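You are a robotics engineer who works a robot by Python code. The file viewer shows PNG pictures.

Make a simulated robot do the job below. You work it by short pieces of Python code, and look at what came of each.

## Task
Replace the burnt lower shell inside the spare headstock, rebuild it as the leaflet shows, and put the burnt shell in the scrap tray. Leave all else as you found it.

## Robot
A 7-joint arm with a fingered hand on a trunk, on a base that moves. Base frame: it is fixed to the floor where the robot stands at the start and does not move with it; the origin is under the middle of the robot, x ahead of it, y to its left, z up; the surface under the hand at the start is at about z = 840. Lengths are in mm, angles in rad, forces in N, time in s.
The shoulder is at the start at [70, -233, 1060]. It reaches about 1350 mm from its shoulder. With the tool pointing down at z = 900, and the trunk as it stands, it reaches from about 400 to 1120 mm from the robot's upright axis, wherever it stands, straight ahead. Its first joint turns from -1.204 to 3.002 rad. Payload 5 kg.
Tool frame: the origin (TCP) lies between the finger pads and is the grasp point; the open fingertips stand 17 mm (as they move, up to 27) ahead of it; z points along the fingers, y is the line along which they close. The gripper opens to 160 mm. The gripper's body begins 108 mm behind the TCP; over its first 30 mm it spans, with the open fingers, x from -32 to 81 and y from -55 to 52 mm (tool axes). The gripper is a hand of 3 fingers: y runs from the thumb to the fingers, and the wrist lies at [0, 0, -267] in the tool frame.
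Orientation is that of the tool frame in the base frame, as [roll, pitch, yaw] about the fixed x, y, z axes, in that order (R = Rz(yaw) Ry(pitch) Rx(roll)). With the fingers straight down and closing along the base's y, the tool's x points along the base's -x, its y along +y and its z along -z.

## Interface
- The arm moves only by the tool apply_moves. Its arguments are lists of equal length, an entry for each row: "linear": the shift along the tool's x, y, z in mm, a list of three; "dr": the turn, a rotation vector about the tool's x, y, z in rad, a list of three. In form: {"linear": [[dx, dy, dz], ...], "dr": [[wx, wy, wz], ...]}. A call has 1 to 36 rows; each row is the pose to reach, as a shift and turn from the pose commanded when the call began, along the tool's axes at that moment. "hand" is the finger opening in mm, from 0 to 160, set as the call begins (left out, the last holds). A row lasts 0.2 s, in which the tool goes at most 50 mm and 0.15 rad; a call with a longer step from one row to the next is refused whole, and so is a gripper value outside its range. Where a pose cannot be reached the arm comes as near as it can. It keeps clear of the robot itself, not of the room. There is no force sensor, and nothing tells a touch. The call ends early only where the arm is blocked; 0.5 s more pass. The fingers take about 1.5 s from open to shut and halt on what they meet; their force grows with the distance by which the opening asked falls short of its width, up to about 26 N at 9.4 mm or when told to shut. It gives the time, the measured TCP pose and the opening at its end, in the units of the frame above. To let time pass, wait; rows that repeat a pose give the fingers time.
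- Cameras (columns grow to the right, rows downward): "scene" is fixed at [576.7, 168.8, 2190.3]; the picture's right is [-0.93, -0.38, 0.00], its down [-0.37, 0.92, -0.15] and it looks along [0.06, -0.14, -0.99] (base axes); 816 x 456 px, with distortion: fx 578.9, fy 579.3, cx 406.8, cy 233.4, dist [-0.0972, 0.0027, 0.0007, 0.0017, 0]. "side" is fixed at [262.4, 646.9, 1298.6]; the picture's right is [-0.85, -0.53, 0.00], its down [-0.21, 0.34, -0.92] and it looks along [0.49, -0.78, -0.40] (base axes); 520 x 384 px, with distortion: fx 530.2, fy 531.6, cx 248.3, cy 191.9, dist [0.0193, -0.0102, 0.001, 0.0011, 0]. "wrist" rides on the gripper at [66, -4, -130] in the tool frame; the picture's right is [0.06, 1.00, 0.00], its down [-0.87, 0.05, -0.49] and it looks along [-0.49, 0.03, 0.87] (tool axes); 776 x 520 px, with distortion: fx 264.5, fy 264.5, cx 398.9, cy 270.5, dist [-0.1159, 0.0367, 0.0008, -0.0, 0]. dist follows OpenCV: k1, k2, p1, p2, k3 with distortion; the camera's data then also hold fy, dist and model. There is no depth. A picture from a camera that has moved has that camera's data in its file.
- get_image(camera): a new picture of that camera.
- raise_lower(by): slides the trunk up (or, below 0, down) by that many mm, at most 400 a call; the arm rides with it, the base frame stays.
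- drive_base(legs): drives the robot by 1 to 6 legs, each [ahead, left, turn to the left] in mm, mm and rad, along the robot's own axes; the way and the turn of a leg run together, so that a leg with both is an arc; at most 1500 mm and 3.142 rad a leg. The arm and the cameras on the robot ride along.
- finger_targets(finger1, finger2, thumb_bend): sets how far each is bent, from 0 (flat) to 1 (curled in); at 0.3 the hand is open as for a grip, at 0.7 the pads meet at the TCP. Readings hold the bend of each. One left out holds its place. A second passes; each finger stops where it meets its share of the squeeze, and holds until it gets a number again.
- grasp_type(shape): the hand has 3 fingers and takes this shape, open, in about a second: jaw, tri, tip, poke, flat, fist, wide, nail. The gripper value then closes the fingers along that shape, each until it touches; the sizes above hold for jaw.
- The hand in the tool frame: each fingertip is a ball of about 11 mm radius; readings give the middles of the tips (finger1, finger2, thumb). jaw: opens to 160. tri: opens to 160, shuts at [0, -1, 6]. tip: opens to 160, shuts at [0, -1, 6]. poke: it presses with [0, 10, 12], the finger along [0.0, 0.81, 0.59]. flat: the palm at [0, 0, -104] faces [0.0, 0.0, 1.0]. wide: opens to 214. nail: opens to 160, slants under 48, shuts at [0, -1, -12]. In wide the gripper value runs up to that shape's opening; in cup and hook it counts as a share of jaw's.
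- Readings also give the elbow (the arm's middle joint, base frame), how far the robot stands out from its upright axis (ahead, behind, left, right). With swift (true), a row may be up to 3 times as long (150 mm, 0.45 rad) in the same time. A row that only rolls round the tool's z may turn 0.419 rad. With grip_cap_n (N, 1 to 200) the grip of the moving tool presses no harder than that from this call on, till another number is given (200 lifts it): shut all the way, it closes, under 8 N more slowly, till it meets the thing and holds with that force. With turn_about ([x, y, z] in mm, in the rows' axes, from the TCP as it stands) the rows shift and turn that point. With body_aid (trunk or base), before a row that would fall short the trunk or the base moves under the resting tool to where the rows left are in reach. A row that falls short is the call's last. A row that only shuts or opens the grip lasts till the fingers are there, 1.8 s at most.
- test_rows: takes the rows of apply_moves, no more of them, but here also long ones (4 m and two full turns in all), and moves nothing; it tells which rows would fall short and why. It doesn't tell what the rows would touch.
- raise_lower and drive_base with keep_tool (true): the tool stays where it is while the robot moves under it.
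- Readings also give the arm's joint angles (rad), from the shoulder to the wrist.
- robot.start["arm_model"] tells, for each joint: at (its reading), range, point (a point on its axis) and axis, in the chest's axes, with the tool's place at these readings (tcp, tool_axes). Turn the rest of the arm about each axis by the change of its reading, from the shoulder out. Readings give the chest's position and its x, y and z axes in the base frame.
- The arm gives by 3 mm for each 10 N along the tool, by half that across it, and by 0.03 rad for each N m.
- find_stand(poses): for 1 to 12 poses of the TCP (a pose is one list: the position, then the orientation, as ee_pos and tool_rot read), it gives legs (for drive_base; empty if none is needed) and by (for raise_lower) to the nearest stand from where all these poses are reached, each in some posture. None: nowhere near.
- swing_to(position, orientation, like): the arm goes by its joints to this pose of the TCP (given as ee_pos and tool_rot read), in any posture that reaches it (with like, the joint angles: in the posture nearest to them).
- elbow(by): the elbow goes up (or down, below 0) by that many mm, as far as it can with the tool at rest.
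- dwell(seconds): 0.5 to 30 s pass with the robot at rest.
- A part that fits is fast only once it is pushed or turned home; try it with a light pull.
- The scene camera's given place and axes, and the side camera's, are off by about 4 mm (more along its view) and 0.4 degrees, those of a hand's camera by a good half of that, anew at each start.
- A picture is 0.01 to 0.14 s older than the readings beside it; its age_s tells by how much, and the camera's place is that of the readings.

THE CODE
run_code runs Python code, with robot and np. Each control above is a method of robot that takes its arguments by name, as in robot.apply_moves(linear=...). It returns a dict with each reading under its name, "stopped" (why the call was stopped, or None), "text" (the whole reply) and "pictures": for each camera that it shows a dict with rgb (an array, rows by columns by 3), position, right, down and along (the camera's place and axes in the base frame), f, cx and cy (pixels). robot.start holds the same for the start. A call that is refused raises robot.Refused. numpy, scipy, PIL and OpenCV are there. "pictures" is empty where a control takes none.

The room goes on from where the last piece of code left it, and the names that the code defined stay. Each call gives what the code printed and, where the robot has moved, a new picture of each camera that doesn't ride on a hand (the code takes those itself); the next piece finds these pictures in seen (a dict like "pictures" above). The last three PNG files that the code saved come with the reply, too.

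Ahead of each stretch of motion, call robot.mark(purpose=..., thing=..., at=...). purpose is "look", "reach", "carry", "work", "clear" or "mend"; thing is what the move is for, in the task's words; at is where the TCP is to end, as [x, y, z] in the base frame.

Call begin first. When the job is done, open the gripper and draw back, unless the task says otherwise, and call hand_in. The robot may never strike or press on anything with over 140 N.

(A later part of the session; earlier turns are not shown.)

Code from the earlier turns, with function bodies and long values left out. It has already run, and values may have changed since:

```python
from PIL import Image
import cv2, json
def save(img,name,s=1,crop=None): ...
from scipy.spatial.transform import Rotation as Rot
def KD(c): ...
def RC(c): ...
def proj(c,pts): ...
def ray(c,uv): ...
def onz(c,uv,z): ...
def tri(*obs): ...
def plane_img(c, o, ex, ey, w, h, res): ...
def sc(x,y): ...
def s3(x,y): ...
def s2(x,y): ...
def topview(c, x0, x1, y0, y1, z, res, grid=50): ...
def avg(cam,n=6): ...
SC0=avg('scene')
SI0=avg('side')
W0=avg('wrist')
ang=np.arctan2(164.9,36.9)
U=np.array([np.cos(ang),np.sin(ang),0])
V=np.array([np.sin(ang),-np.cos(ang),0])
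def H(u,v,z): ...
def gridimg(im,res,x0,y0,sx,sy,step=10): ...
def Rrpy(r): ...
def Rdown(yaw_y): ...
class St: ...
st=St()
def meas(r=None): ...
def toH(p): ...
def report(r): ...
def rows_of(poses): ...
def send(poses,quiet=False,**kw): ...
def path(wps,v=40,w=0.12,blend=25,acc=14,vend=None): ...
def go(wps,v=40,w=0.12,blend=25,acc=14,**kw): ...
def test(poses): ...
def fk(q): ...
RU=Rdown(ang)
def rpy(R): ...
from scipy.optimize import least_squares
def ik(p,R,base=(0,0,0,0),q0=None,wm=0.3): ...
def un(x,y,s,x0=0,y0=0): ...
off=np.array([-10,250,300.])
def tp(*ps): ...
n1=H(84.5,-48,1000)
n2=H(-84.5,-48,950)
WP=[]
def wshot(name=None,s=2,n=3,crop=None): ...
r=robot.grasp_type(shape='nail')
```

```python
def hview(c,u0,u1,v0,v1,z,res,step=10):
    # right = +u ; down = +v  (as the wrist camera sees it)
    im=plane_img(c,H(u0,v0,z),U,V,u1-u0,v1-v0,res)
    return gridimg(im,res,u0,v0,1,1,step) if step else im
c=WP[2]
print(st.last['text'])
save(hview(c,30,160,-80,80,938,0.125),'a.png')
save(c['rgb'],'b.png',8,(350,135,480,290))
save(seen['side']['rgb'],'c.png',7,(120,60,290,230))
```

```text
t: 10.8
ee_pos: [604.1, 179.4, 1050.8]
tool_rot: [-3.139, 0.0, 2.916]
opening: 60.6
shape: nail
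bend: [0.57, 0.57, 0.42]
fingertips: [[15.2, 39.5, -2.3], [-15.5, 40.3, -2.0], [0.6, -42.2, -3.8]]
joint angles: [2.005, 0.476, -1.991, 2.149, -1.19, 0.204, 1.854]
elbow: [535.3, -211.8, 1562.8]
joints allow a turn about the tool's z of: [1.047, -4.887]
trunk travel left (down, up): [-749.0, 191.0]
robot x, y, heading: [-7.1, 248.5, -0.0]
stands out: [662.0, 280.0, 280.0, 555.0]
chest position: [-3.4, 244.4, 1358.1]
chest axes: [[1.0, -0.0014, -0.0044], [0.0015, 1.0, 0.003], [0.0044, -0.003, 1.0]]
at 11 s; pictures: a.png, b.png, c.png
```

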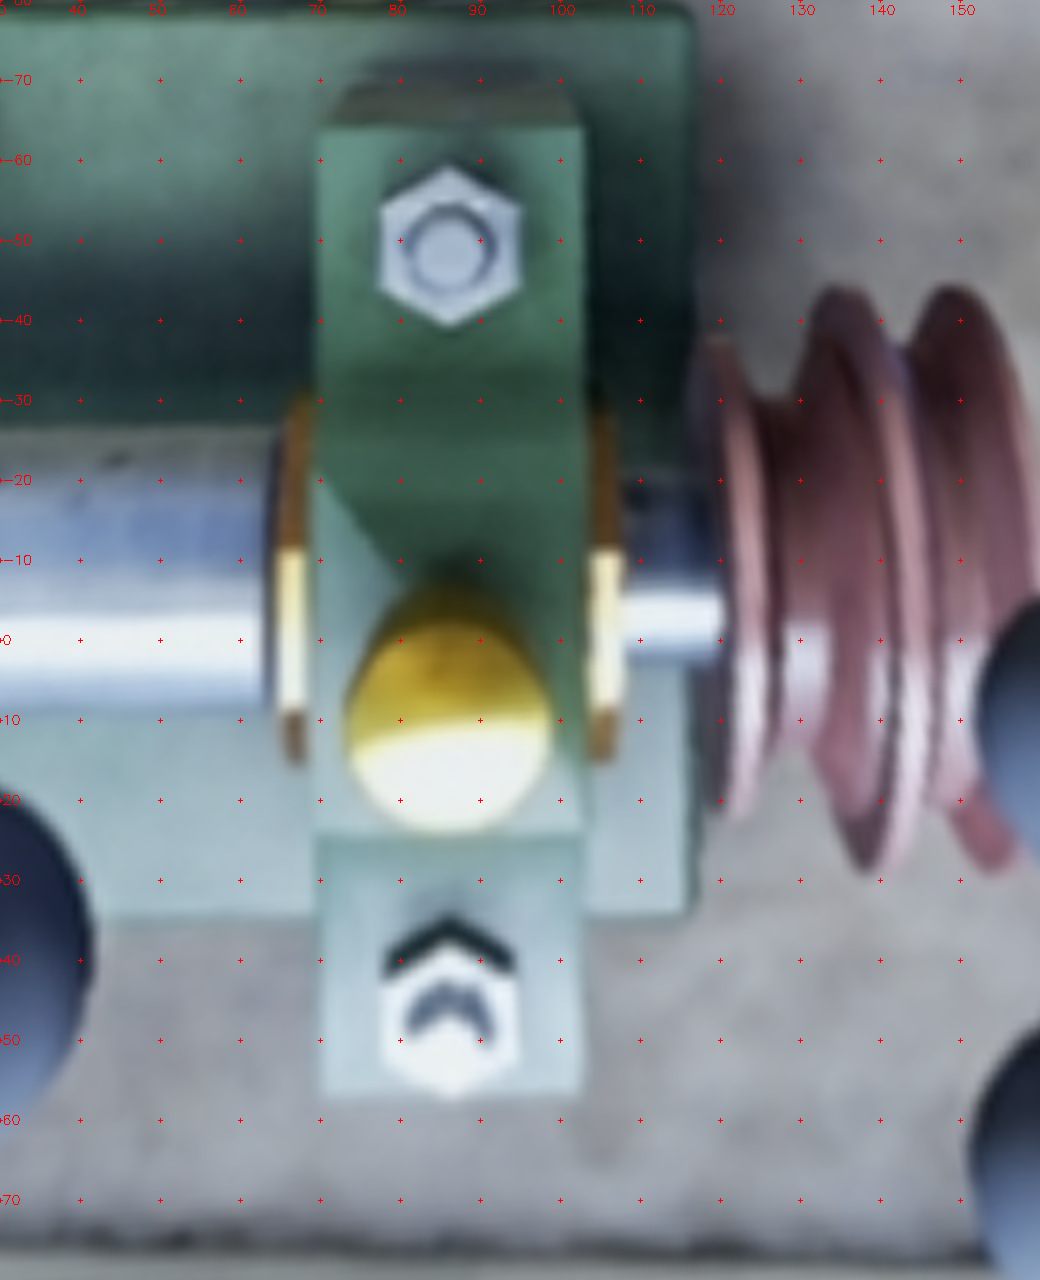

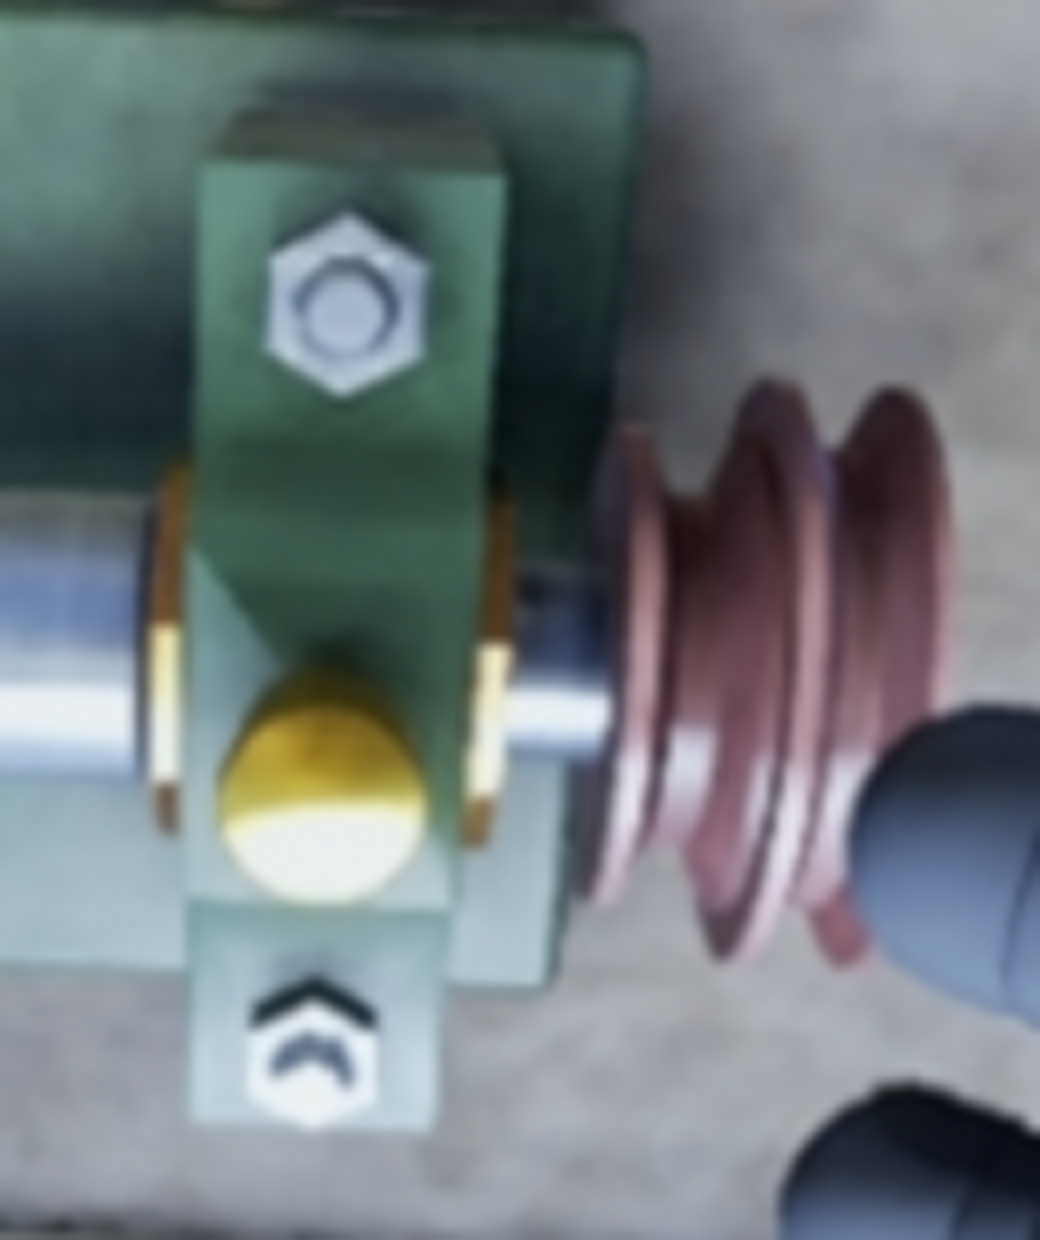

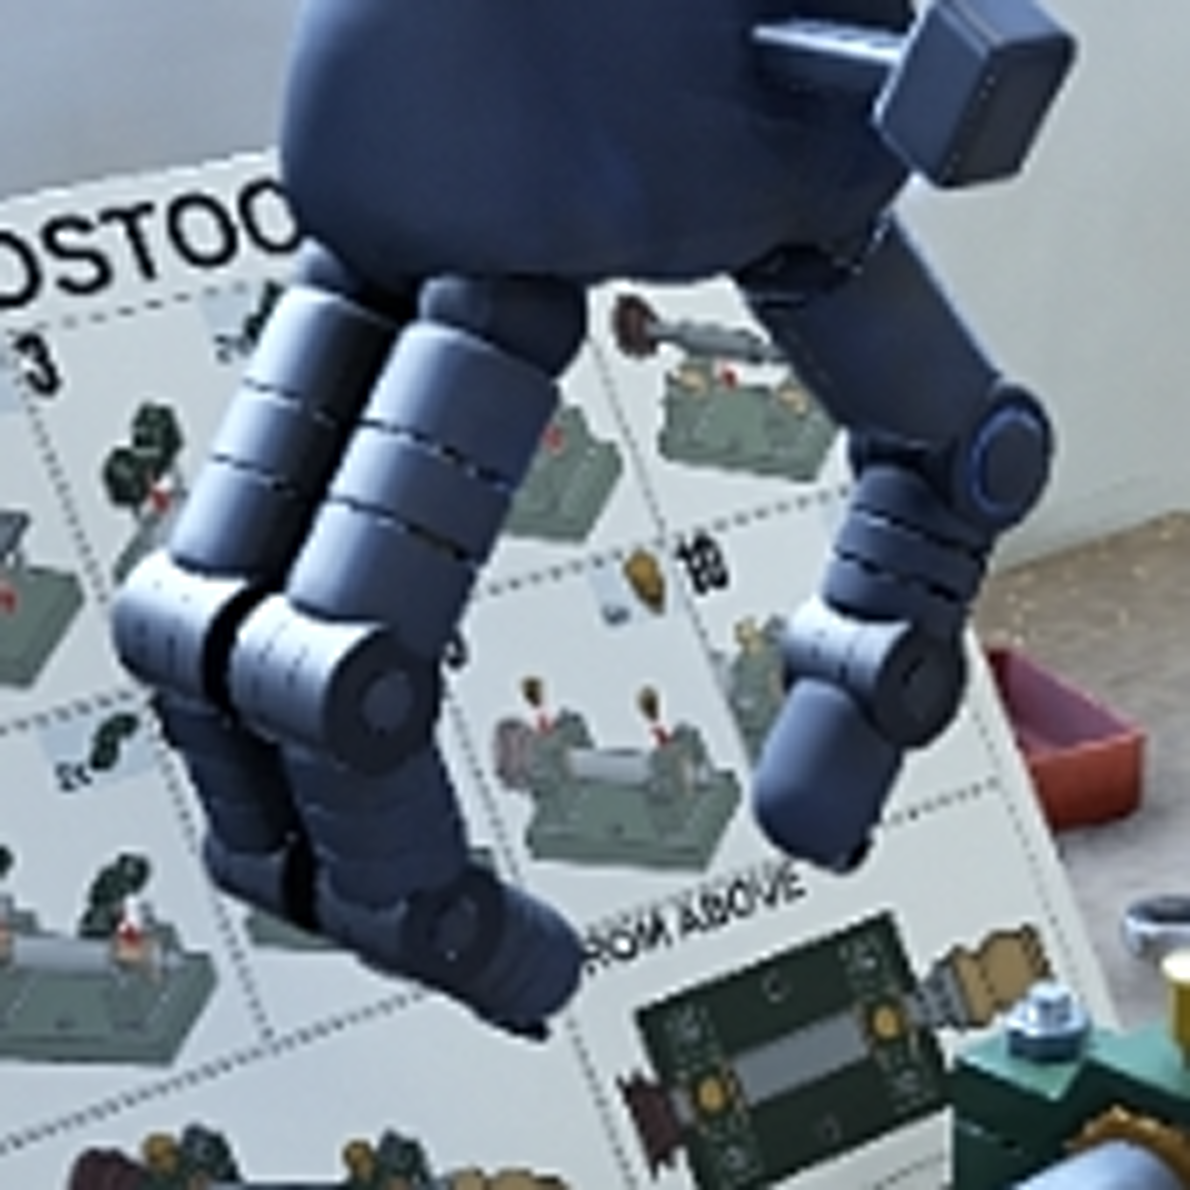

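```python
robot.mark(purpose='reach',thing='cap nut, pulley end, near side',at=H(86.4,-50.7,956).tolist())
r=robot.grasp_type(shape='jaw');st.last=r;report(r)
Rg=Rdown(ang+np.radians(22.6))
def pose_at(pt,R,off): return (np.array(pt,float)-R@np.array(off,float),R)
go([pose_at(H(86.4,-50.7,985),Rg,[-7.5,-0.5,6])],hand=30,v=25)
c=wshot('w.png')
save(c['rgb'],'b.png',6,(300,130,500,330))
```

```text
t 11.7 pos [ 604.1  179.4 1050.7] H [  91.11  -23.77 1050.7 ] err [-3.    3.86  0.7 ] rot err [-2.5  0.6 -4.4] open 159.0 stop None
   tips [[15.3, 90.6, 6.7], [-15.5, 90.1, 6.1], [0.0, -91.5, 5.3]] q [2.005, 0.478, -1.991, 2.149, -1.19, 0.204, 1.852]
t 13.2 pos [568.1 183.5 992.7] H [ 87.25 -59.8  992.7 ] err [-1.22  3.62  1.7 ] rot err [ 4.6 -5.3 -1.7] open 75.8 stop None
   tips [[15.0, 41.8, 5.1], [-14.9, 42.1, 5.2], [0.5, -56.2, 4.6]] q [1.944, 0.456, -2.044, 2.218, -1.134, 0.084, 1.529]
wrist pic 3
at 13 s; pictures: scene, side, w.png, b.png
```

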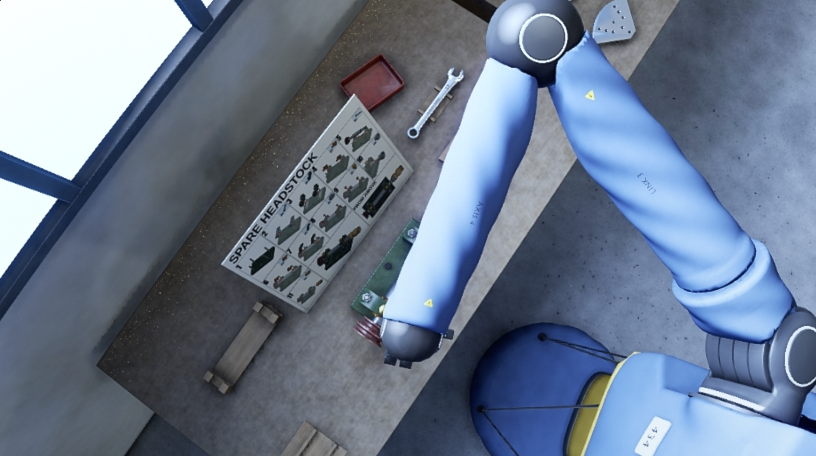

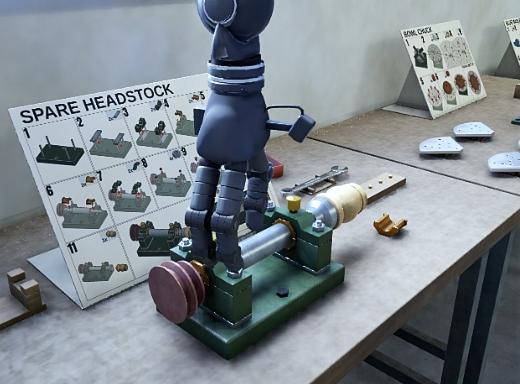

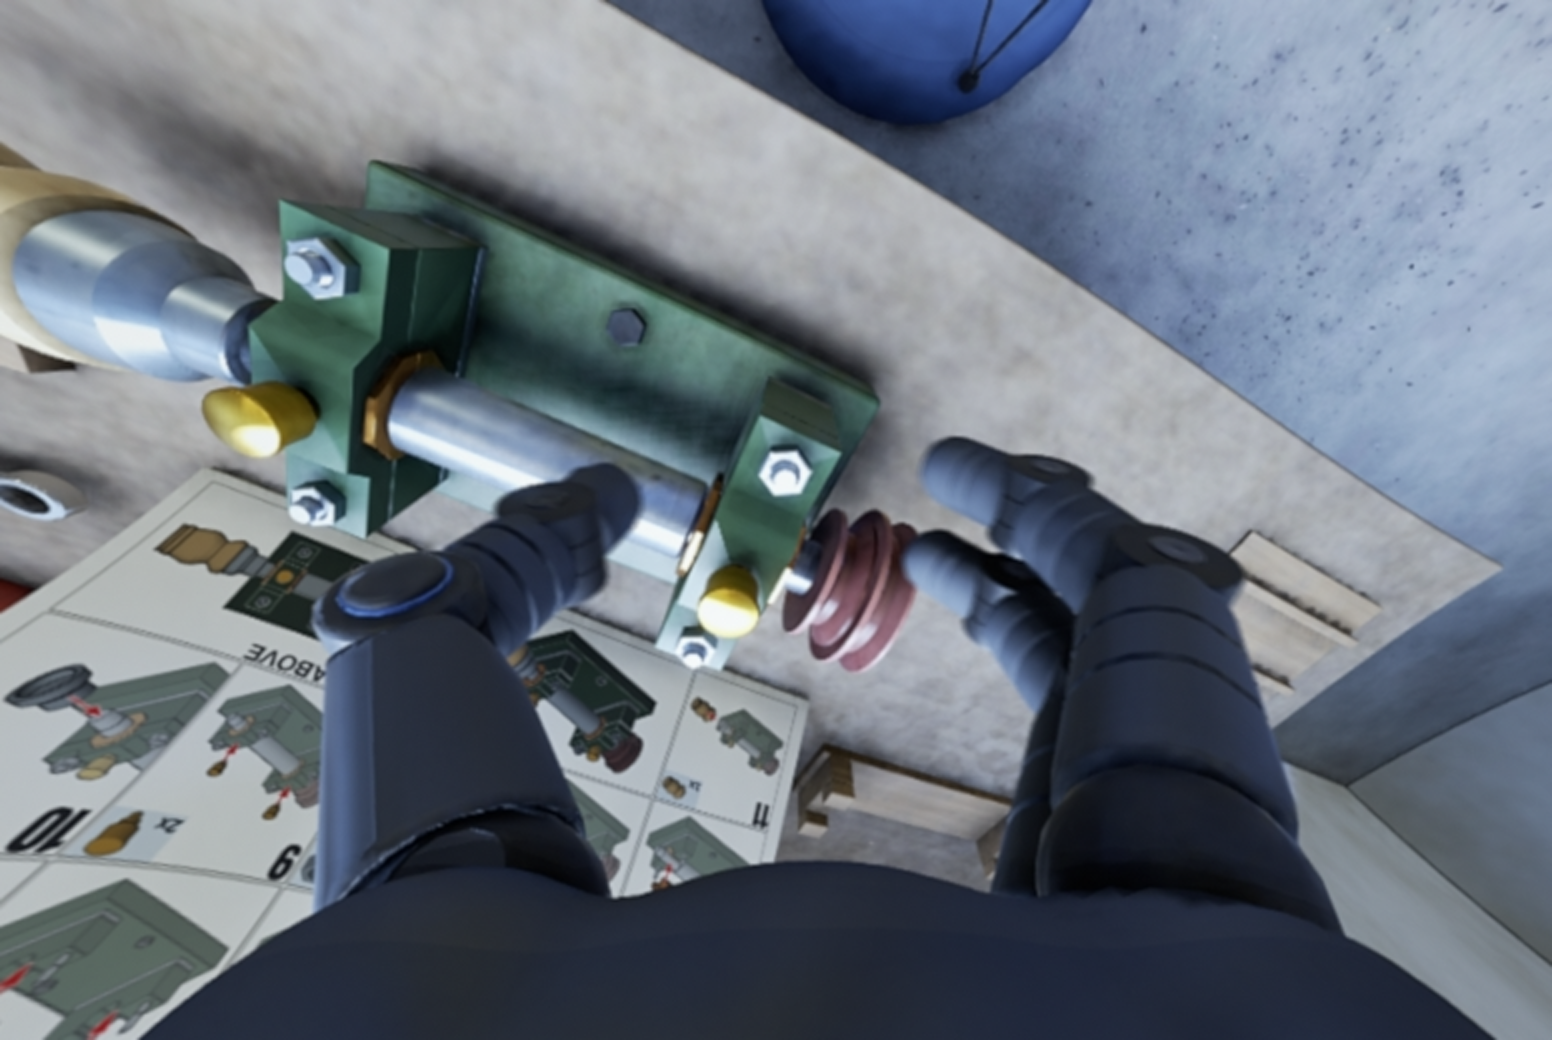

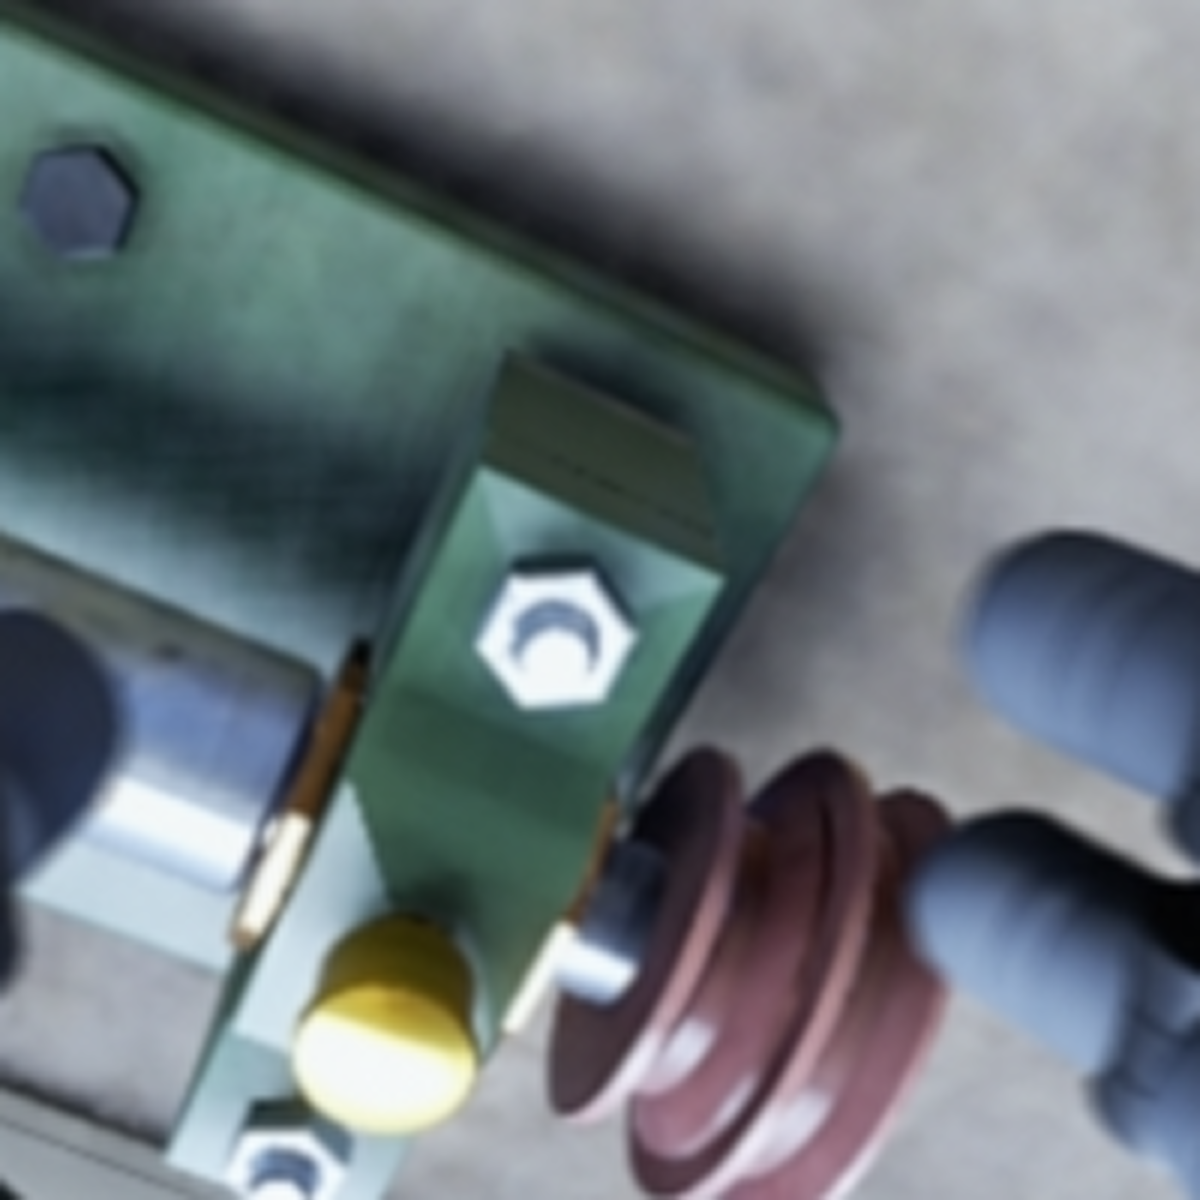

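```python
r=robot.dwell(seconds=0.5);st.last=r;report(r)
c=wshot()
for k in WP:
    Rc=RC(k); print(k['R'].T@(k['position']-k['tcp']), np.round((k['R'].T@Rc.T).T.ravel()*1000,1))
def sph_outline(c,ctr,rad,n=60):
    o=np.array(c['position']);d=ctr-o;L=np.linalg.norm(d);d/=L
    a=np.cross(d,[0.3,0.5,0.8]);a/=np.linalg.norm(a);b=np.cross(d,a)
    t=np.linspace(0,2*np.pi,n,endpoint=False)[:,None]
    cc=ctr-d*rad*rad/L;rr=rad*np.sqrt(1-(rad/L)**2)
    return proj(c,cc+rr*(np.cos(t)*a+np.sin(t)*b))
def overlay(c,crop,s,pts=(),lines=(),name='a.png',gain=1.0):
    x0,y0,x1,y1=crop
    im=c['rgb'][y0:y1,x0:x1]
    if gain!=1: im=(255*(im/255.)**(1/gain)).astype(np.uint8)
    im=cv2.resize(im,None,fx=s,fy=s,interpolation=cv2.INTER_CUBIC).copy()
    def T(uv): return (np.array(uv)-[x0,y0]+.5)*s-.5
    for uv in pts:
        for q in T(np.atleast_2d(uv)):
            if np.all(np.abs(q)<1e4): cv2.circle(im,(int(round(q[0]*16)),int(round(q[1]*16))),22,(255,0,0),-1,cv2.LINE_AA,4)
    for uv in lines:
        cv2.polylines(im,[np.round(np.clip(T(uv),-1e4,1e4)*16).astype(np.int32)],False,(255,0,255),1,cv2.LINE_AA,4)
    Image.fromarray(im).save(name)
def tipsw(c): return [c['tcp']+c['R']@np.array(t) for t in c['tips']]
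overlay(c,(300,190,500,330),7,pts=[sph_outline(c,t,11) for t in tipsw(c)],gain=1.4)
```

```text
t 14.6 pos [568.3 183.4 992.8] H [ 87.19 -59.58 992.8 ] err [-1.02  3.52  1.8 ] rot err [ 4.6 -5.3 -3.7] open 29.7 stop None
   tips [[14.7, 23.6, 5.7], [-15.1, 24.4, 6.4], [0.0, -27.7, 5.4]] q [1.944, 0.457, -2.044, 2.218, -1.134, 0.084, 1.529]
wrist pic 4
[  64.56   -2.15 -130.27] [  62.5  998.    -1.3 -868.9   53.8 -492.1 -491.1   31.8  870.5]
[  64.39   -3.8  -129.62] [  61.6  998.1   -2.2 -869.2   52.5 -491.7 -490.7   32.2  870.7]
[  63.81   -2.16 -131.89] [  62.4  998.    -1.7 -869.2   53.5 -491.6 -490.5   32.1  870.8]
[  64.92   -3.2  -131.  ] [  62.5  998.     1.4 -869.7   55.2 -490.6 -489.7   29.5  871.4]
[  64.9    -3.23 -131.  ] [  63.   998.     1.  -869.7   55.4 -490.4 -489.5   30.   871.5]
at 15 s; pictures: scene, side, a.png
```

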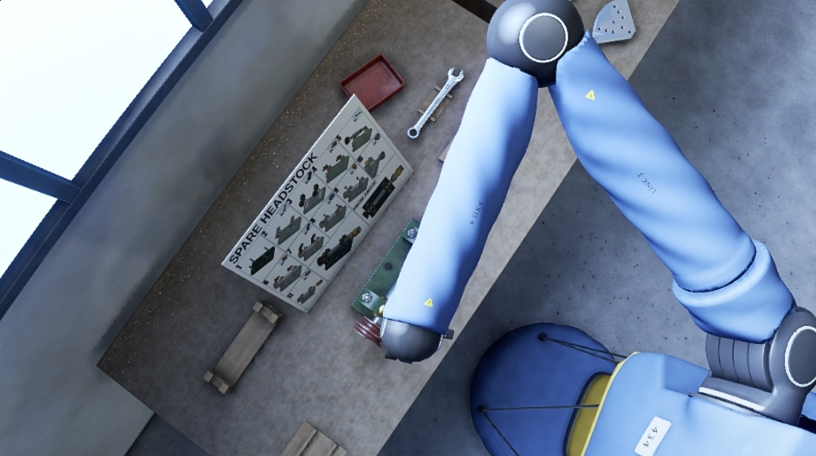

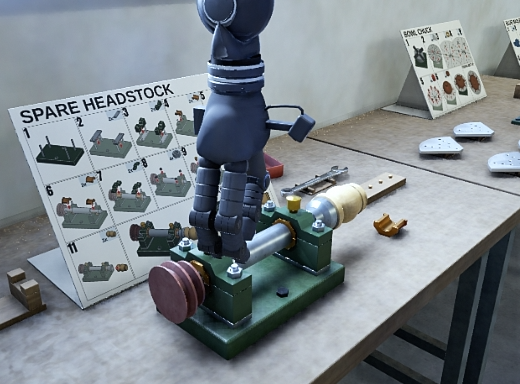

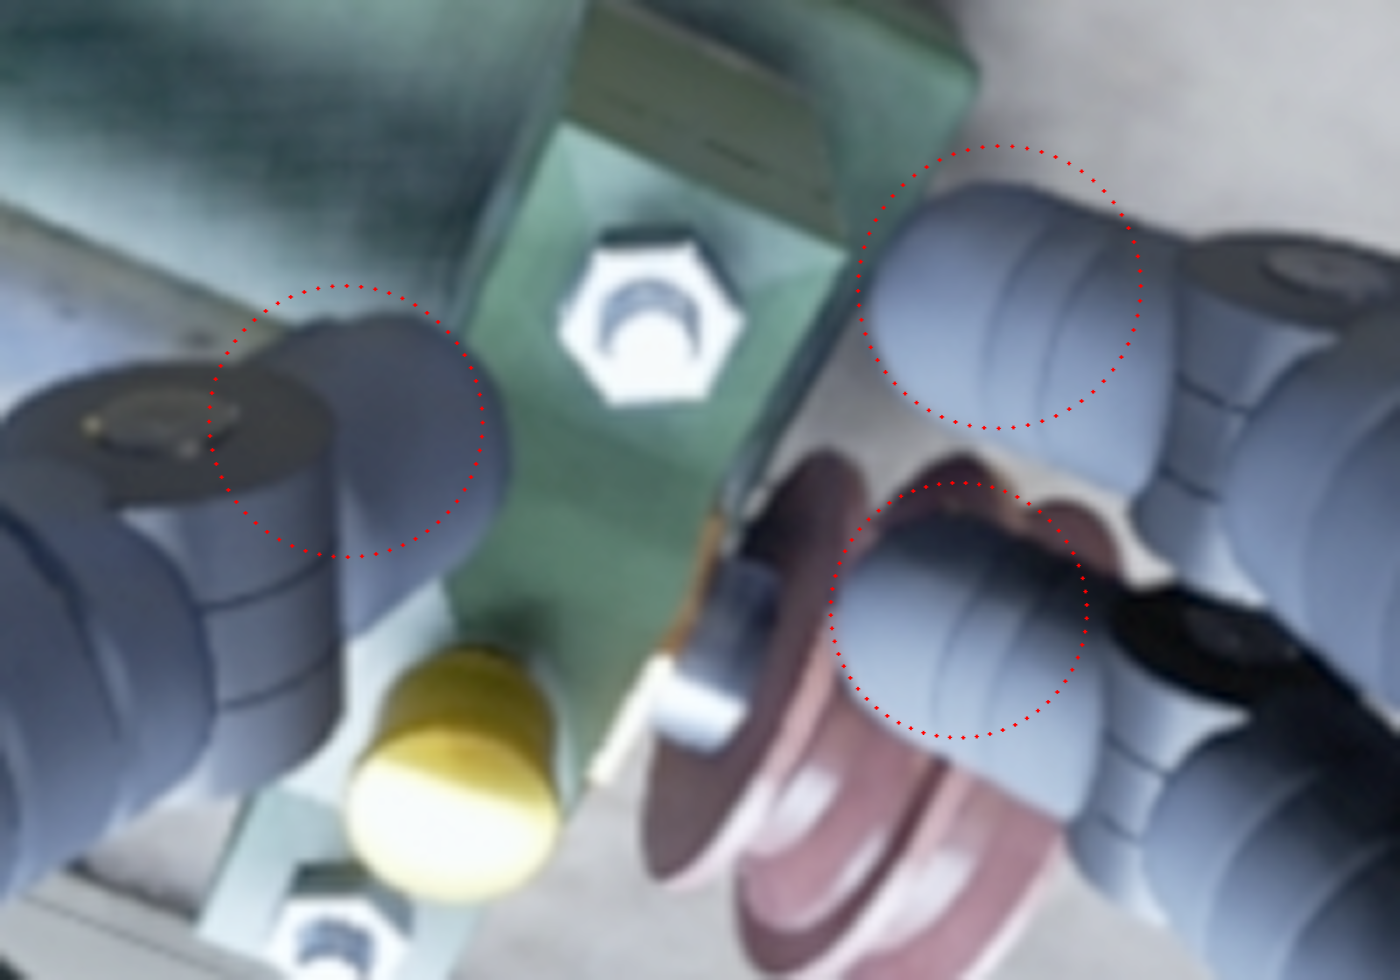

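```python
from scipy.spatial import ConvexHull
from scipy.ndimage import map_coordinates, gaussian_filter
def hull(pts):
    h=ConvexHull(np.array(pts,float)); return np.unique(np.round(h.equations,6),axis=0)
def blocked(o,P,eqs,eps=0.35):
    # True where the segment o->P passes through the convex body (shrunk by eps)
    n=eqs[:,:3];d=eqs[:,3]+eps
    a=n@o+d; b=(P-o)@n.T
    with np.errstate(divide='ignore',invalid='ignore'): t=-a/b
    tin=np.where(b<0,t,-np.inf).max(1); tout=np.where(b>0,t,np.inf).min(1)
    return (tin<tout)&(tin<1)&(tout>0)
def box(u0,u1,v0,v1,z0,z1): return [(u,v,z) for u in(u0,u1) for v in(v0,v1) for z in(z0,z1)]
def cylu(u0,u1,r,z,r1=None): return [(u,rr*np.cos(t),z+rr*np.sin(t)) for u,rr in((u0,r),(u1,r1 or r)) for t in np.linspace(0,2*np.pi,12,endpoint=False)]
def cylz(u,v,z0,z1,r,n=12,ph=0): return [(u+r*np.cos(t+ph),v+r*np.sin(t+ph),z) for z in(z0,z1) for t in np.linspace(0,2*np.pi,n,endpoint=False)]
G=dict(a=84.5,w=17,l=61,f=30,t=22,hh=13,s=47,nh=7.5,cd=15,bd=57,nr=9.8)   # z measured from the cap's flat top
def hs_edges(G,caps=(1,-1),nuts=((1,1),(1,-1),(-1,1),(-1,-1))):
    E=[];a,w,l,f,t,hh,s,nh,cd,bd=[G[k] for k in 'a w l f t hh s nh cd bd'.split()]
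    for e in(1,-1):
        u0,u1=e*a-w,e*a+w
        top=0 if e in caps else -cd
        if e in caps: prof=[(-l,0),(-f,0),(-t,hh),(t,hh),(f,0),(l,0)]
        else: prof=[(-l,top),(-22,top),None,(22,top),(l,top)]
        for u in(u0,u1):
            for p,q in zip(prof[:-1],prof[1:]):
                if p and q: E.append(((u,*p),(u,*q)))
            for v in(-l,l): E.append(((u,v,top-2),(u,v,-bd+3)))
        for p in (prof if e in caps else [prof[0],prof[-1]]): E.append(((u0,*p),(u1,*p)))
    for e,k in nuts:
        hx=[(e*a+G['nr']*np.sin(i*np.pi/3),k*s+G['nr']*np.cos(i*np.pi/3),nh) for i in range(7)]
        E+=list(zip(hx[:-1],hx[1:]))
    return np.array(E,float)
def hs_bodies(G,caps=(1,-1),nuts=((1,1),(1,-1),(-1,1),(-1,-1)),spindle=True,uppers=(1,-1)):
    B=[];a,w,l,f,t,hh,s,nh,cd,bd=[G[k] for k in 'a w l f t hh s nh cd bd'.split()]
    for e in(1,-1):
        u0,u1=e*a-w,e*a+w
        B.append(box(u0,u1,-l,l,-bd,0 if e in caps else -cd))
        if e in caps:
            B.append([(u,v,z) for u in(u0,u1) for v,z in[(-f,0),(-t,hh),(t,hh),(f,0)]]);B.append(cylz(e*a,0,hh,38,13.5))
        if e in uppers: B.append(cylu(u0-6,u1+6,27,-cd))
        for k in(1,-1): B.append(cylz(e*a,k*s,-cd,14,5.5))
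    for e,k in nuts: B.append(cylz(e*a,k*s,0,nh,G['nr'],6,np.pi/6))
    if spindle: B+=[cylu(-a,a,19,-cd),cylu(a+32,a+70,38,-cd),cylu(-260,-a-45,33,-cd)]
    return [hull(b) for b in B]
def handmask(c,uv):
    # rough: the hand's lower half of the picture and the fingers
    m=np.zeros(c['rgb'].shape[:2],np.uint8)
    if 'tips' not in c: return np.ones(len(uv),bool)
    m[420:]=1
    for tp_,sg in zip(c['tips'],(1,1,-1)):
        tp_=np.array(tp_);kn=np.array([tp_[0],sg*max(62,abs(tp_[1])*.6+25),-52]);bs=np.array([tp_[0],sg*35,-100])
        for A,B_,r0,r1 in((tp_,kn,13.5,20),(kn,bs,20,22)):
            for s_ in np.linspace(0,1,8):
                o=sph_outline(c,c['tcp']+c['R']@(A+(B_-A)*s_),r0+(r1-r0)*s_,16)
                if np.abs(o).max()<3000: cv2.fillConvexPoly(m,np.round(o).astype(np.int32),1)
    i=np.clip(np.round(uv).astype(int),0,[m.shape[1]-1,m.shape[0]-1])
    return m[i[:,1],i[:,0]]==0
def find_edges(c,E,vis,rng=3,minstr=4,step=3.0):
    """E: (n,2,3) world segments. returns index, fraction, found pixel, normal"""
    if 'sm' not in c: c['sm']=[gaussian_filter(c['rgb'][...,k].astype(float),0.5) for k in range(3)]
    I=[];S_=[]
    for i,(p,q) in enumerate(E):
        a,b=proj(c,[p,q]);L=np.linalg.norm(a-b)
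        if not np.isfinite(L) or L>900 or L<3: continue
        n=max(int(L/step),1)
        for k in range(n): I.append(i);S_.append((k+.5)/n*0.84+0.08)
    I=np.array(I);S_=np.array(S_)
    P=E[I,0]+(E[I,1]-E[I,0])*S_[:,None];D=E[I,1]-E[I,0];D/=np.linalg.norm(D,axis=1)[:,None]
    uv=proj(c,P);tg=proj(c,P+D*0.2)-uv;tg/=np.linalg.norm(tg,axis=1)[:,None];nr=np.stack([-tg[:,1],tg[:,0]],1)
    h,w=c['rgb'].shape[:2]
    ok=(uv[:,0]>6)&(uv[:,0]<w-6)&(uv[:,1]>6)&(uv[:,1]<h-6)&(((P-c['position'])@RC(c)[2])>30)&vis(P,uv)
    I,S_,uv,nr,tg=I[ok],S_[ok],uv[ok],nr[ok],tg[ok]
    off=np.arange(-rng-.5,rng+.51,0.25)
    prof=0
    for dt in(-1,0,1):
        xy=uv[:,None,:]+nr[:,None,:]*off[None,:,None]+tg[:,None,:]*dt
        prof=prof+np.stack([map_coordinates(ch,[xy[...,1],xy[...,0]],order=3,prefilter=False,mode='nearest') for ch in c['sm']],-1)/3
    g=np.linalg.norm(prof[:,2:]-prof[:,:-2],axis=2)*2;o=off[1:-1]
    pk=(g[:,1:-1]>=g[:,2:])&(g[:,1:-1]>g[:,:-2])
    sc_=np.where(pk,g[:,1:-1]*np.exp(-0.5*(o[1:-1]/(rng*0.7))**2),0)
    j=sc_.argmax(1)+1;ar=np.arange(len(j));good=(sc_.max(1)>0)&(g[ar,j]>minstr)
    den=g[ar,j-1]-2*g[ar,j]+g[ar,j+1];sub=np.where(np.abs(den)>1e-9,0.5*(g[ar,j-1]-g[ar,j+1])/np.where(den==0,1,den),0)
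    d=o[j]+0.25*np.clip(sub,-1,1)
    return I[good],S_[good],(uv+nr*d[:,None])[good],nr[good]
def moved(c,x):
    # camera shifted by x[:3] (mm, base axes) and turned by x[3:] (mrad, base axes)
    d=dict(c);Rr=Rot.from_rotvec(np.array(x[3:6])/1000).as_matrix()
    d['position']=np.array(c['position'])+x[:3]
    for k in('right','down','along'): d[k]=Rr@np.array(c[k])
    return d
HS=np.array([*H(1.8,-4,937),ang])   # origin and heading of the headstock
def hs_T(h): 
    u=np.array([np.cos(h[3]),np.sin(h[3]),0]);return np.stack([u,[u[1],-u[0],0],[0,0,1]],1),np.array(h[:3])
def hs_w(pts,h=None):
    M,o=hs_T(HS if h is None else h);return np.array(pts,float)@M.T+o
def hs_l(pts,h=None):
    M,o=hs_T(HS if h is None else h);return (np.array(pts,float)-o)@M
def visfun(c,B):
    def vis(P,uv):
        o=hs_l(c['position']);Pl=hs_l(P);ok=handmask(c,uv)
        for b in B: ok&=~blocked(o,Pl,b)
        return ok
    return vis
def fitcam(c,G,x0=None,rngs=(5,3,2,1.5),prior=(3,6),nuts=((1,1),(1,-1),(-1,1),(-1,-1)),caps=(1,-1),**kw):
    x=np.zeros(6) if x0 is None else np.array(x0,float)
    E=hs_w(hs_edges(G,caps,nuts));B=hs_bodies(G,caps,nuts,**kw)
    c['sm']=[gaussian_filter(c['rgb'][...,k].astype(float),0.5) for k in range(3)]
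    for rg in rngs:
        cc=moved(c,x);I,S_,uv,nr=find_edges(cc,E,visfun(c,B),rg)
        P=E[I,0]+(E[I,1]-E[I,0])*S_[:,None]
        def f(x): return np.concatenate([((proj(moved(c,x),P)-uv)*nr).sum(1),x[:3]/prior[0],x[3:]/prior[1]])
        s=least_squares(f,x,loss='cauchy',f_scale=rg*0.25);x=s.x
    return x,(I,S_,uv,nr),np.median(np.abs(s.fun[:-6]))
XS={}
for i in(2,4):
    XS[i],ob,md=fitcam(WP[i],G);print(i,XS[i],len(ob[0]),md)
    cc=moved(WP[i],XS[i]);E=hs_w(hs_edges(G))
    overlay(cc,(120,80,460,350) if i==4 else (170,120,450,290),5,pts=[ob[2]],lines=[proj(cc,np.linspace(p,q,6)) for p,q in E],name=f'o{i}.png',gain=1.3)
```

```text
2 [-2.47  0.72  0.98 -1.31 -5.29 -0.69] 263 0.23735650965848318
4 [-1.55 -1.18  2.39  3.38 -1.34 -3.37] 360 0.3067143269953981
at 15 s; pictures: o2.png, o4.png
```

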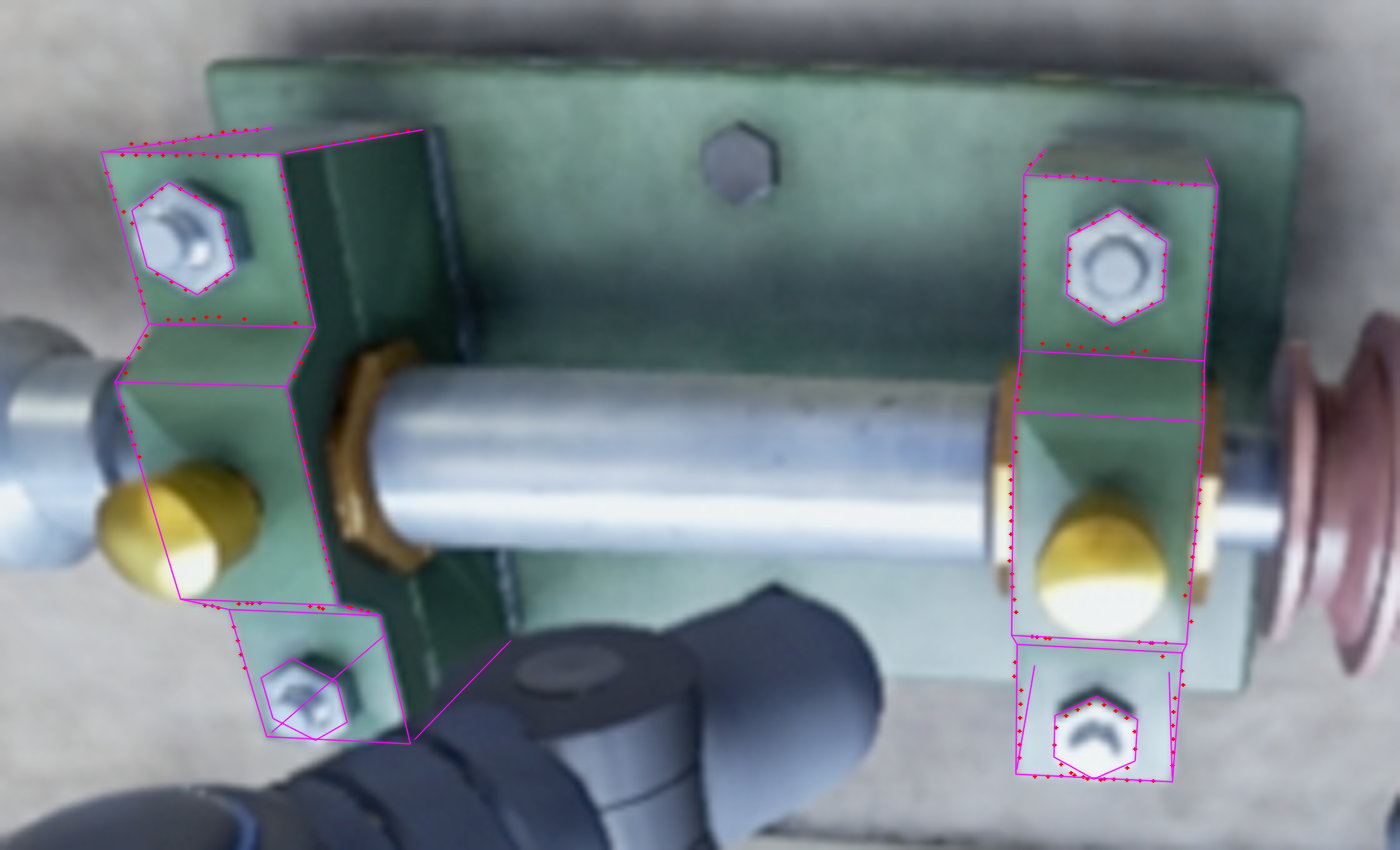

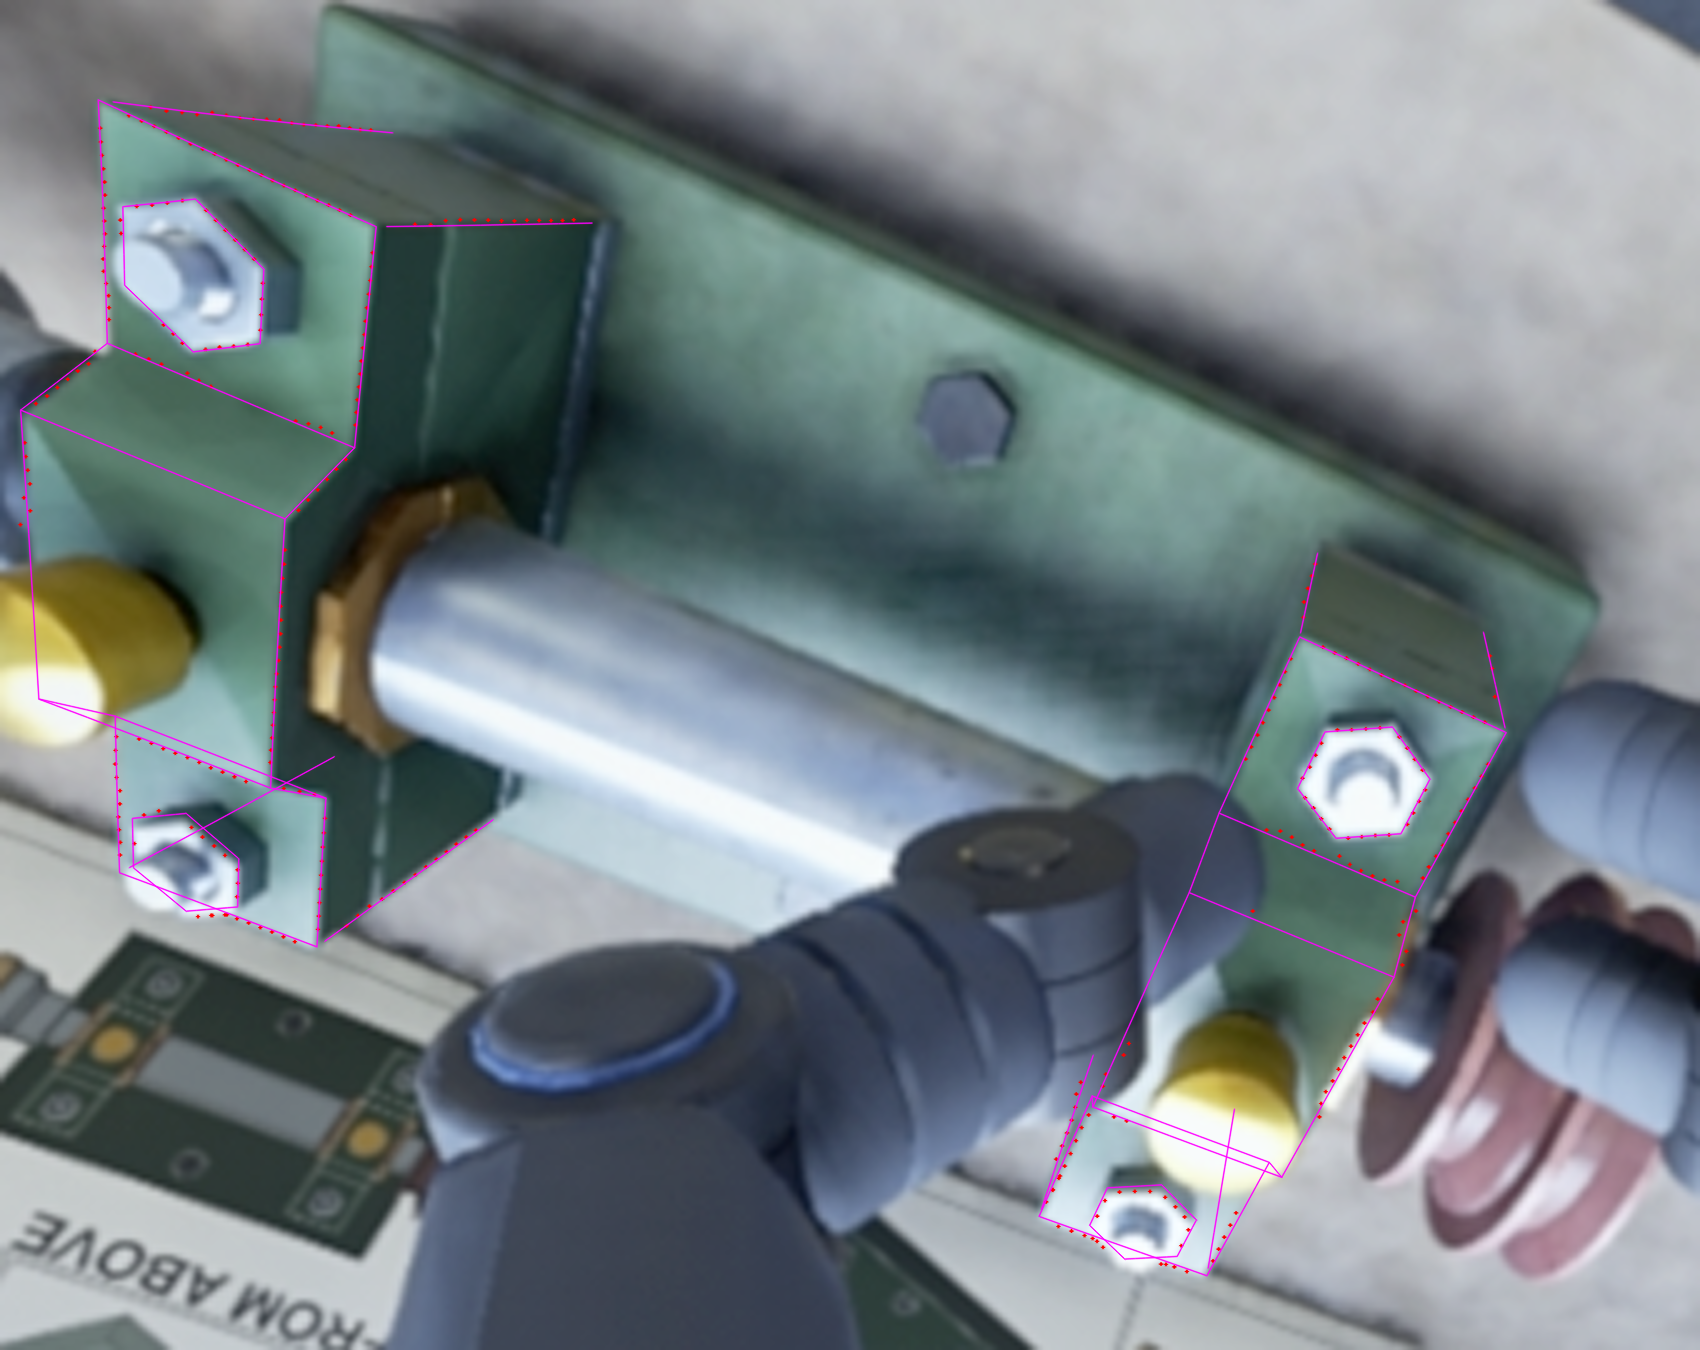

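```python
def mounted(c,m):
    # wrist camera with the mount corrected by m (tool axes)
    return moved(c,np.concatenate([c['R']@m[:3],c['R']@m[3:]]))
MT=np.zeros(6)
ALLN=((1,1),(1,-1),(-1,1),(-1,-1))
GK='a w l f t hh s nh nr'.split()
FX={'side':np.zeros(6),'scene':np.zeros(6)};PX={}
for k in WP: k['state']=dict(caps=(1,-1),nuts=ALLN)
def ba(idx,rngs=(3,2,1.5),sp=0.4,sr=1.0,fixG=False):
    global HS,MT,G
    cams=[('w',i) for i in idx]+[('side',None),('scene',None)]
    for i in idx: PX.setdefault(i,np.zeros(6))
    def unpack(x):
        g=dict(G);g.update(zip(GK,x[:len(GK)]));n=len(GK)
        return g,np.array([*x[n:n+3],x[n+3]/1000]),x[n+4:n+10],x[n+10:n+16],x[n+16:n+22],x[n+22:].reshape(-1,6)
    def cam(k,i,m,fs,fc,px):
        if k=='w': return moved(mounted(WP[i],m),px[idx.index(i)])
        return moved(SI0,fs) if k=='side' else moved(SC0,fc)
    def stt(k,i): return WP[i]['state'] if k=='w' else dict(caps=(1,-1),nuts=ALLN)
    g0=np.array([G[k] for k in GK],float)
    x=np.concatenate([g0,HS[:3],[HS[3]*1000],MT,FX['side'],FX['scene'],*[PX[i] for i in idx]])
    for rg in rngs:
        G,HS,MT,fs,fc,px=unpack(x);obs=[]
        for k,i in cams:
            cc=cam(k,i,MT,fs,fc,px);s_=stt(k,i)
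            obs.append(find_edges(cc,hs_w(hs_edges(G,s_['caps'],s_['nuts'])),visfun(cc,hs_bodies(G,**s_)),rg))
        def f(x,split=False):
            g,h,m,fs,fc,px=unpack(x);out=[]
            for (k,i),(I,S_,uv,nr) in zip(cams,obs):
                s_=stt(k,i);E=hs_w(hs_edges(g,s_['caps'],s_['nuts']),h)
                P=E[I,0]+(E[I,1]-E[I,0])*S_[:,None]
                r_=((proj(cam(k,i,m,fs,fc,px),P)-uv)*nr).sum(1);fsx=rg*0.25
                out.append(r_ if split else np.sign(r_)*fsx*np.sqrt(np.log1p((r_/fsx)**2))/0.7)
            if split: return out
            pr=np.array([4,4,4,7,7,7.])
            return np.concatenate(out+[m/np.array([2.5,2.5,2.5,4,4,4]),fs/pr,fc/pr,(px/np.array([sp]*3+[sr]*3)).ravel(),(x[:len(GK)]-g0)/(0.01 if fixG else 3)])
        s=least_squares(f,x,max_nfev=15);x=s.x
    G,HS,MT,FX['side'],FX['scene'],px=unpack(x)
    for i,p_ in zip(idx,px): PX[i]=p_
    sd=np.sqrt(np.diag(np.linalg.inv(s.jac.T@s.jac)))
    print({k:round(float(G[k]),2) for k in GK});print('HS',HS[:3],np.degrees(HS[3]),'sd',sd[len(GK):len(GK)+4]);print('MT',MT,'sd',sd[len(GK)+4:len(GK)+10]);print(FX)
    for (k,i),r_ in zip(cams,f(x,True)): print(k,i,len(r_),round(float(np.median(np.abs(r_))),2),PX[i] if k=='w' else '')
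# first guesses
HS[:3]+=[1.2,0.8,-2]
for nm,cc in(('side',SI0),('scene',SC0)):
    FX[nm],ob,md=fitcam(cc,G,prior=(4,7));print(nm,FX[nm],len(ob[0]),md)
ba([0,1,2,4],rngs=(4,3,2,1.5))
```

```text
side [ 3.37  3.47 -3.04  0.9   0.3  -3.45] 178 0.14741755311219176
scene [-0.21  0.25 -6.65  1.53  2.95 -0.5 ] 136 0.1743094028953442
{'a': 84.76, 'w': 16.87, 'l': 61.8, 'f': 31.3, 't': 22.01, 'hh': 12.95, 's': 47.91, 'nh': 7.88, 'nr': 9.8}
HS [605.45  87.63 934.84] 77.40534163297012 sd [1.33 1.33 2.12 1.61]
MT [ 2.16 -1.05 -1.04 -5.61 -6.    1.11] sd [1.33 1.33 2.03 1.27 1.46 1.59]
{'side': array([-0.87,  3.68, -0.93,  2.59, -1.68, -0.3 ]), 'scene': array([-0.44, -0.05, -1.66,  1.1 ,  2.39, -0.88])}
w 0 145 0.24 [-0.28  0.06  0.26 -0.01  0.51 -0.77]
w 1 121 0.24 [ 0.16  0.31  0.09  0.35 -0.47  0.75]
w 2 276 0.2 [ 0.06 -0.01 -0.34  0.36 -0.32  0.36]
w 4 364 0.18 [ 0.07 -0.39  0.02 -0.36 -0.25 -0.42]
side None 177 0.16 
scene None 142 0.26
at 15 s; pictures: none, as the robot has not moved
```

```python
RCT=np.mean([(k['R'].T@RC(k).T) for k in WP],0);u_,_,vt_=np.linalg.svd(RCT);RCT=u_@vt_   # camera axes (columns) in the tool frame
OFF=np.array([66,-4,-130.])
def true_tool(c):
    R=RC(c).T@RCT.T; return np.array(c['position'])-R@OFF,R
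for k in WP:
    k['ee']=(k['tcp'],k['R']);k['tcp'],k['R']=true_tool(k)
def wshot(name=None,s=2,n=3,crop=None,state=None,quiet=False):
    c=avg('wrist',n); c['ee']=meas(); c['tcp'],c['R']=true_tool(c); c['tips']=st.last['fingertips']; c['cmd']=(st.p.copy(),st.R.copy()); c['state']=dict(state or STATE); WP.append(c)
    if name: save(c['rgb'],name,s,crop)
    if not quiet: print('pic',len(WP)-1,'tcp local',hs_l(c['tcp']),'off cmd',hs_l(c['tcp'])-hs_l(st.p),'rot',np.round(Rot.from_matrix(c['R']@st.R.T).as_rotvec()*1000,1))
    return mounted(c,MT)
STATE=dict(caps=(1,-1),nuts=ALLN)
c=mounted(WP[4],MT)
overlay(c,(300,190,500,330),7,pts=[sph_outline(c,t,11) for t in tipsw(c)],gain=1.4)
s_=moved(seen['side'],FX['side'])
def tips_of(c): return [c['tcp']+c['R']@np.array(t) for t in c['tips']]
overlay(s_,(170,200,280,290),11,pts=[sph_outline(s_,t,11,30) for t in tipsw(c)],gain=1.6,name='b.png')
print(WP[4]['tcp']-st.p,Rot.from_matrix(WP[4]['R']@st.R.T).as_rotvec()*1000)
print(hs_l(tipsw(c)))
```

```text
[-0.16  4.28  2.75] [ 2.84 -4.68 -3.1 ]
[[102.53 -79.02  53.18]
 [114.63 -51.78  52.63]
 [ 60.7  -45.88  53.45]]
at 15 s; pictures: a.png, b.png
```

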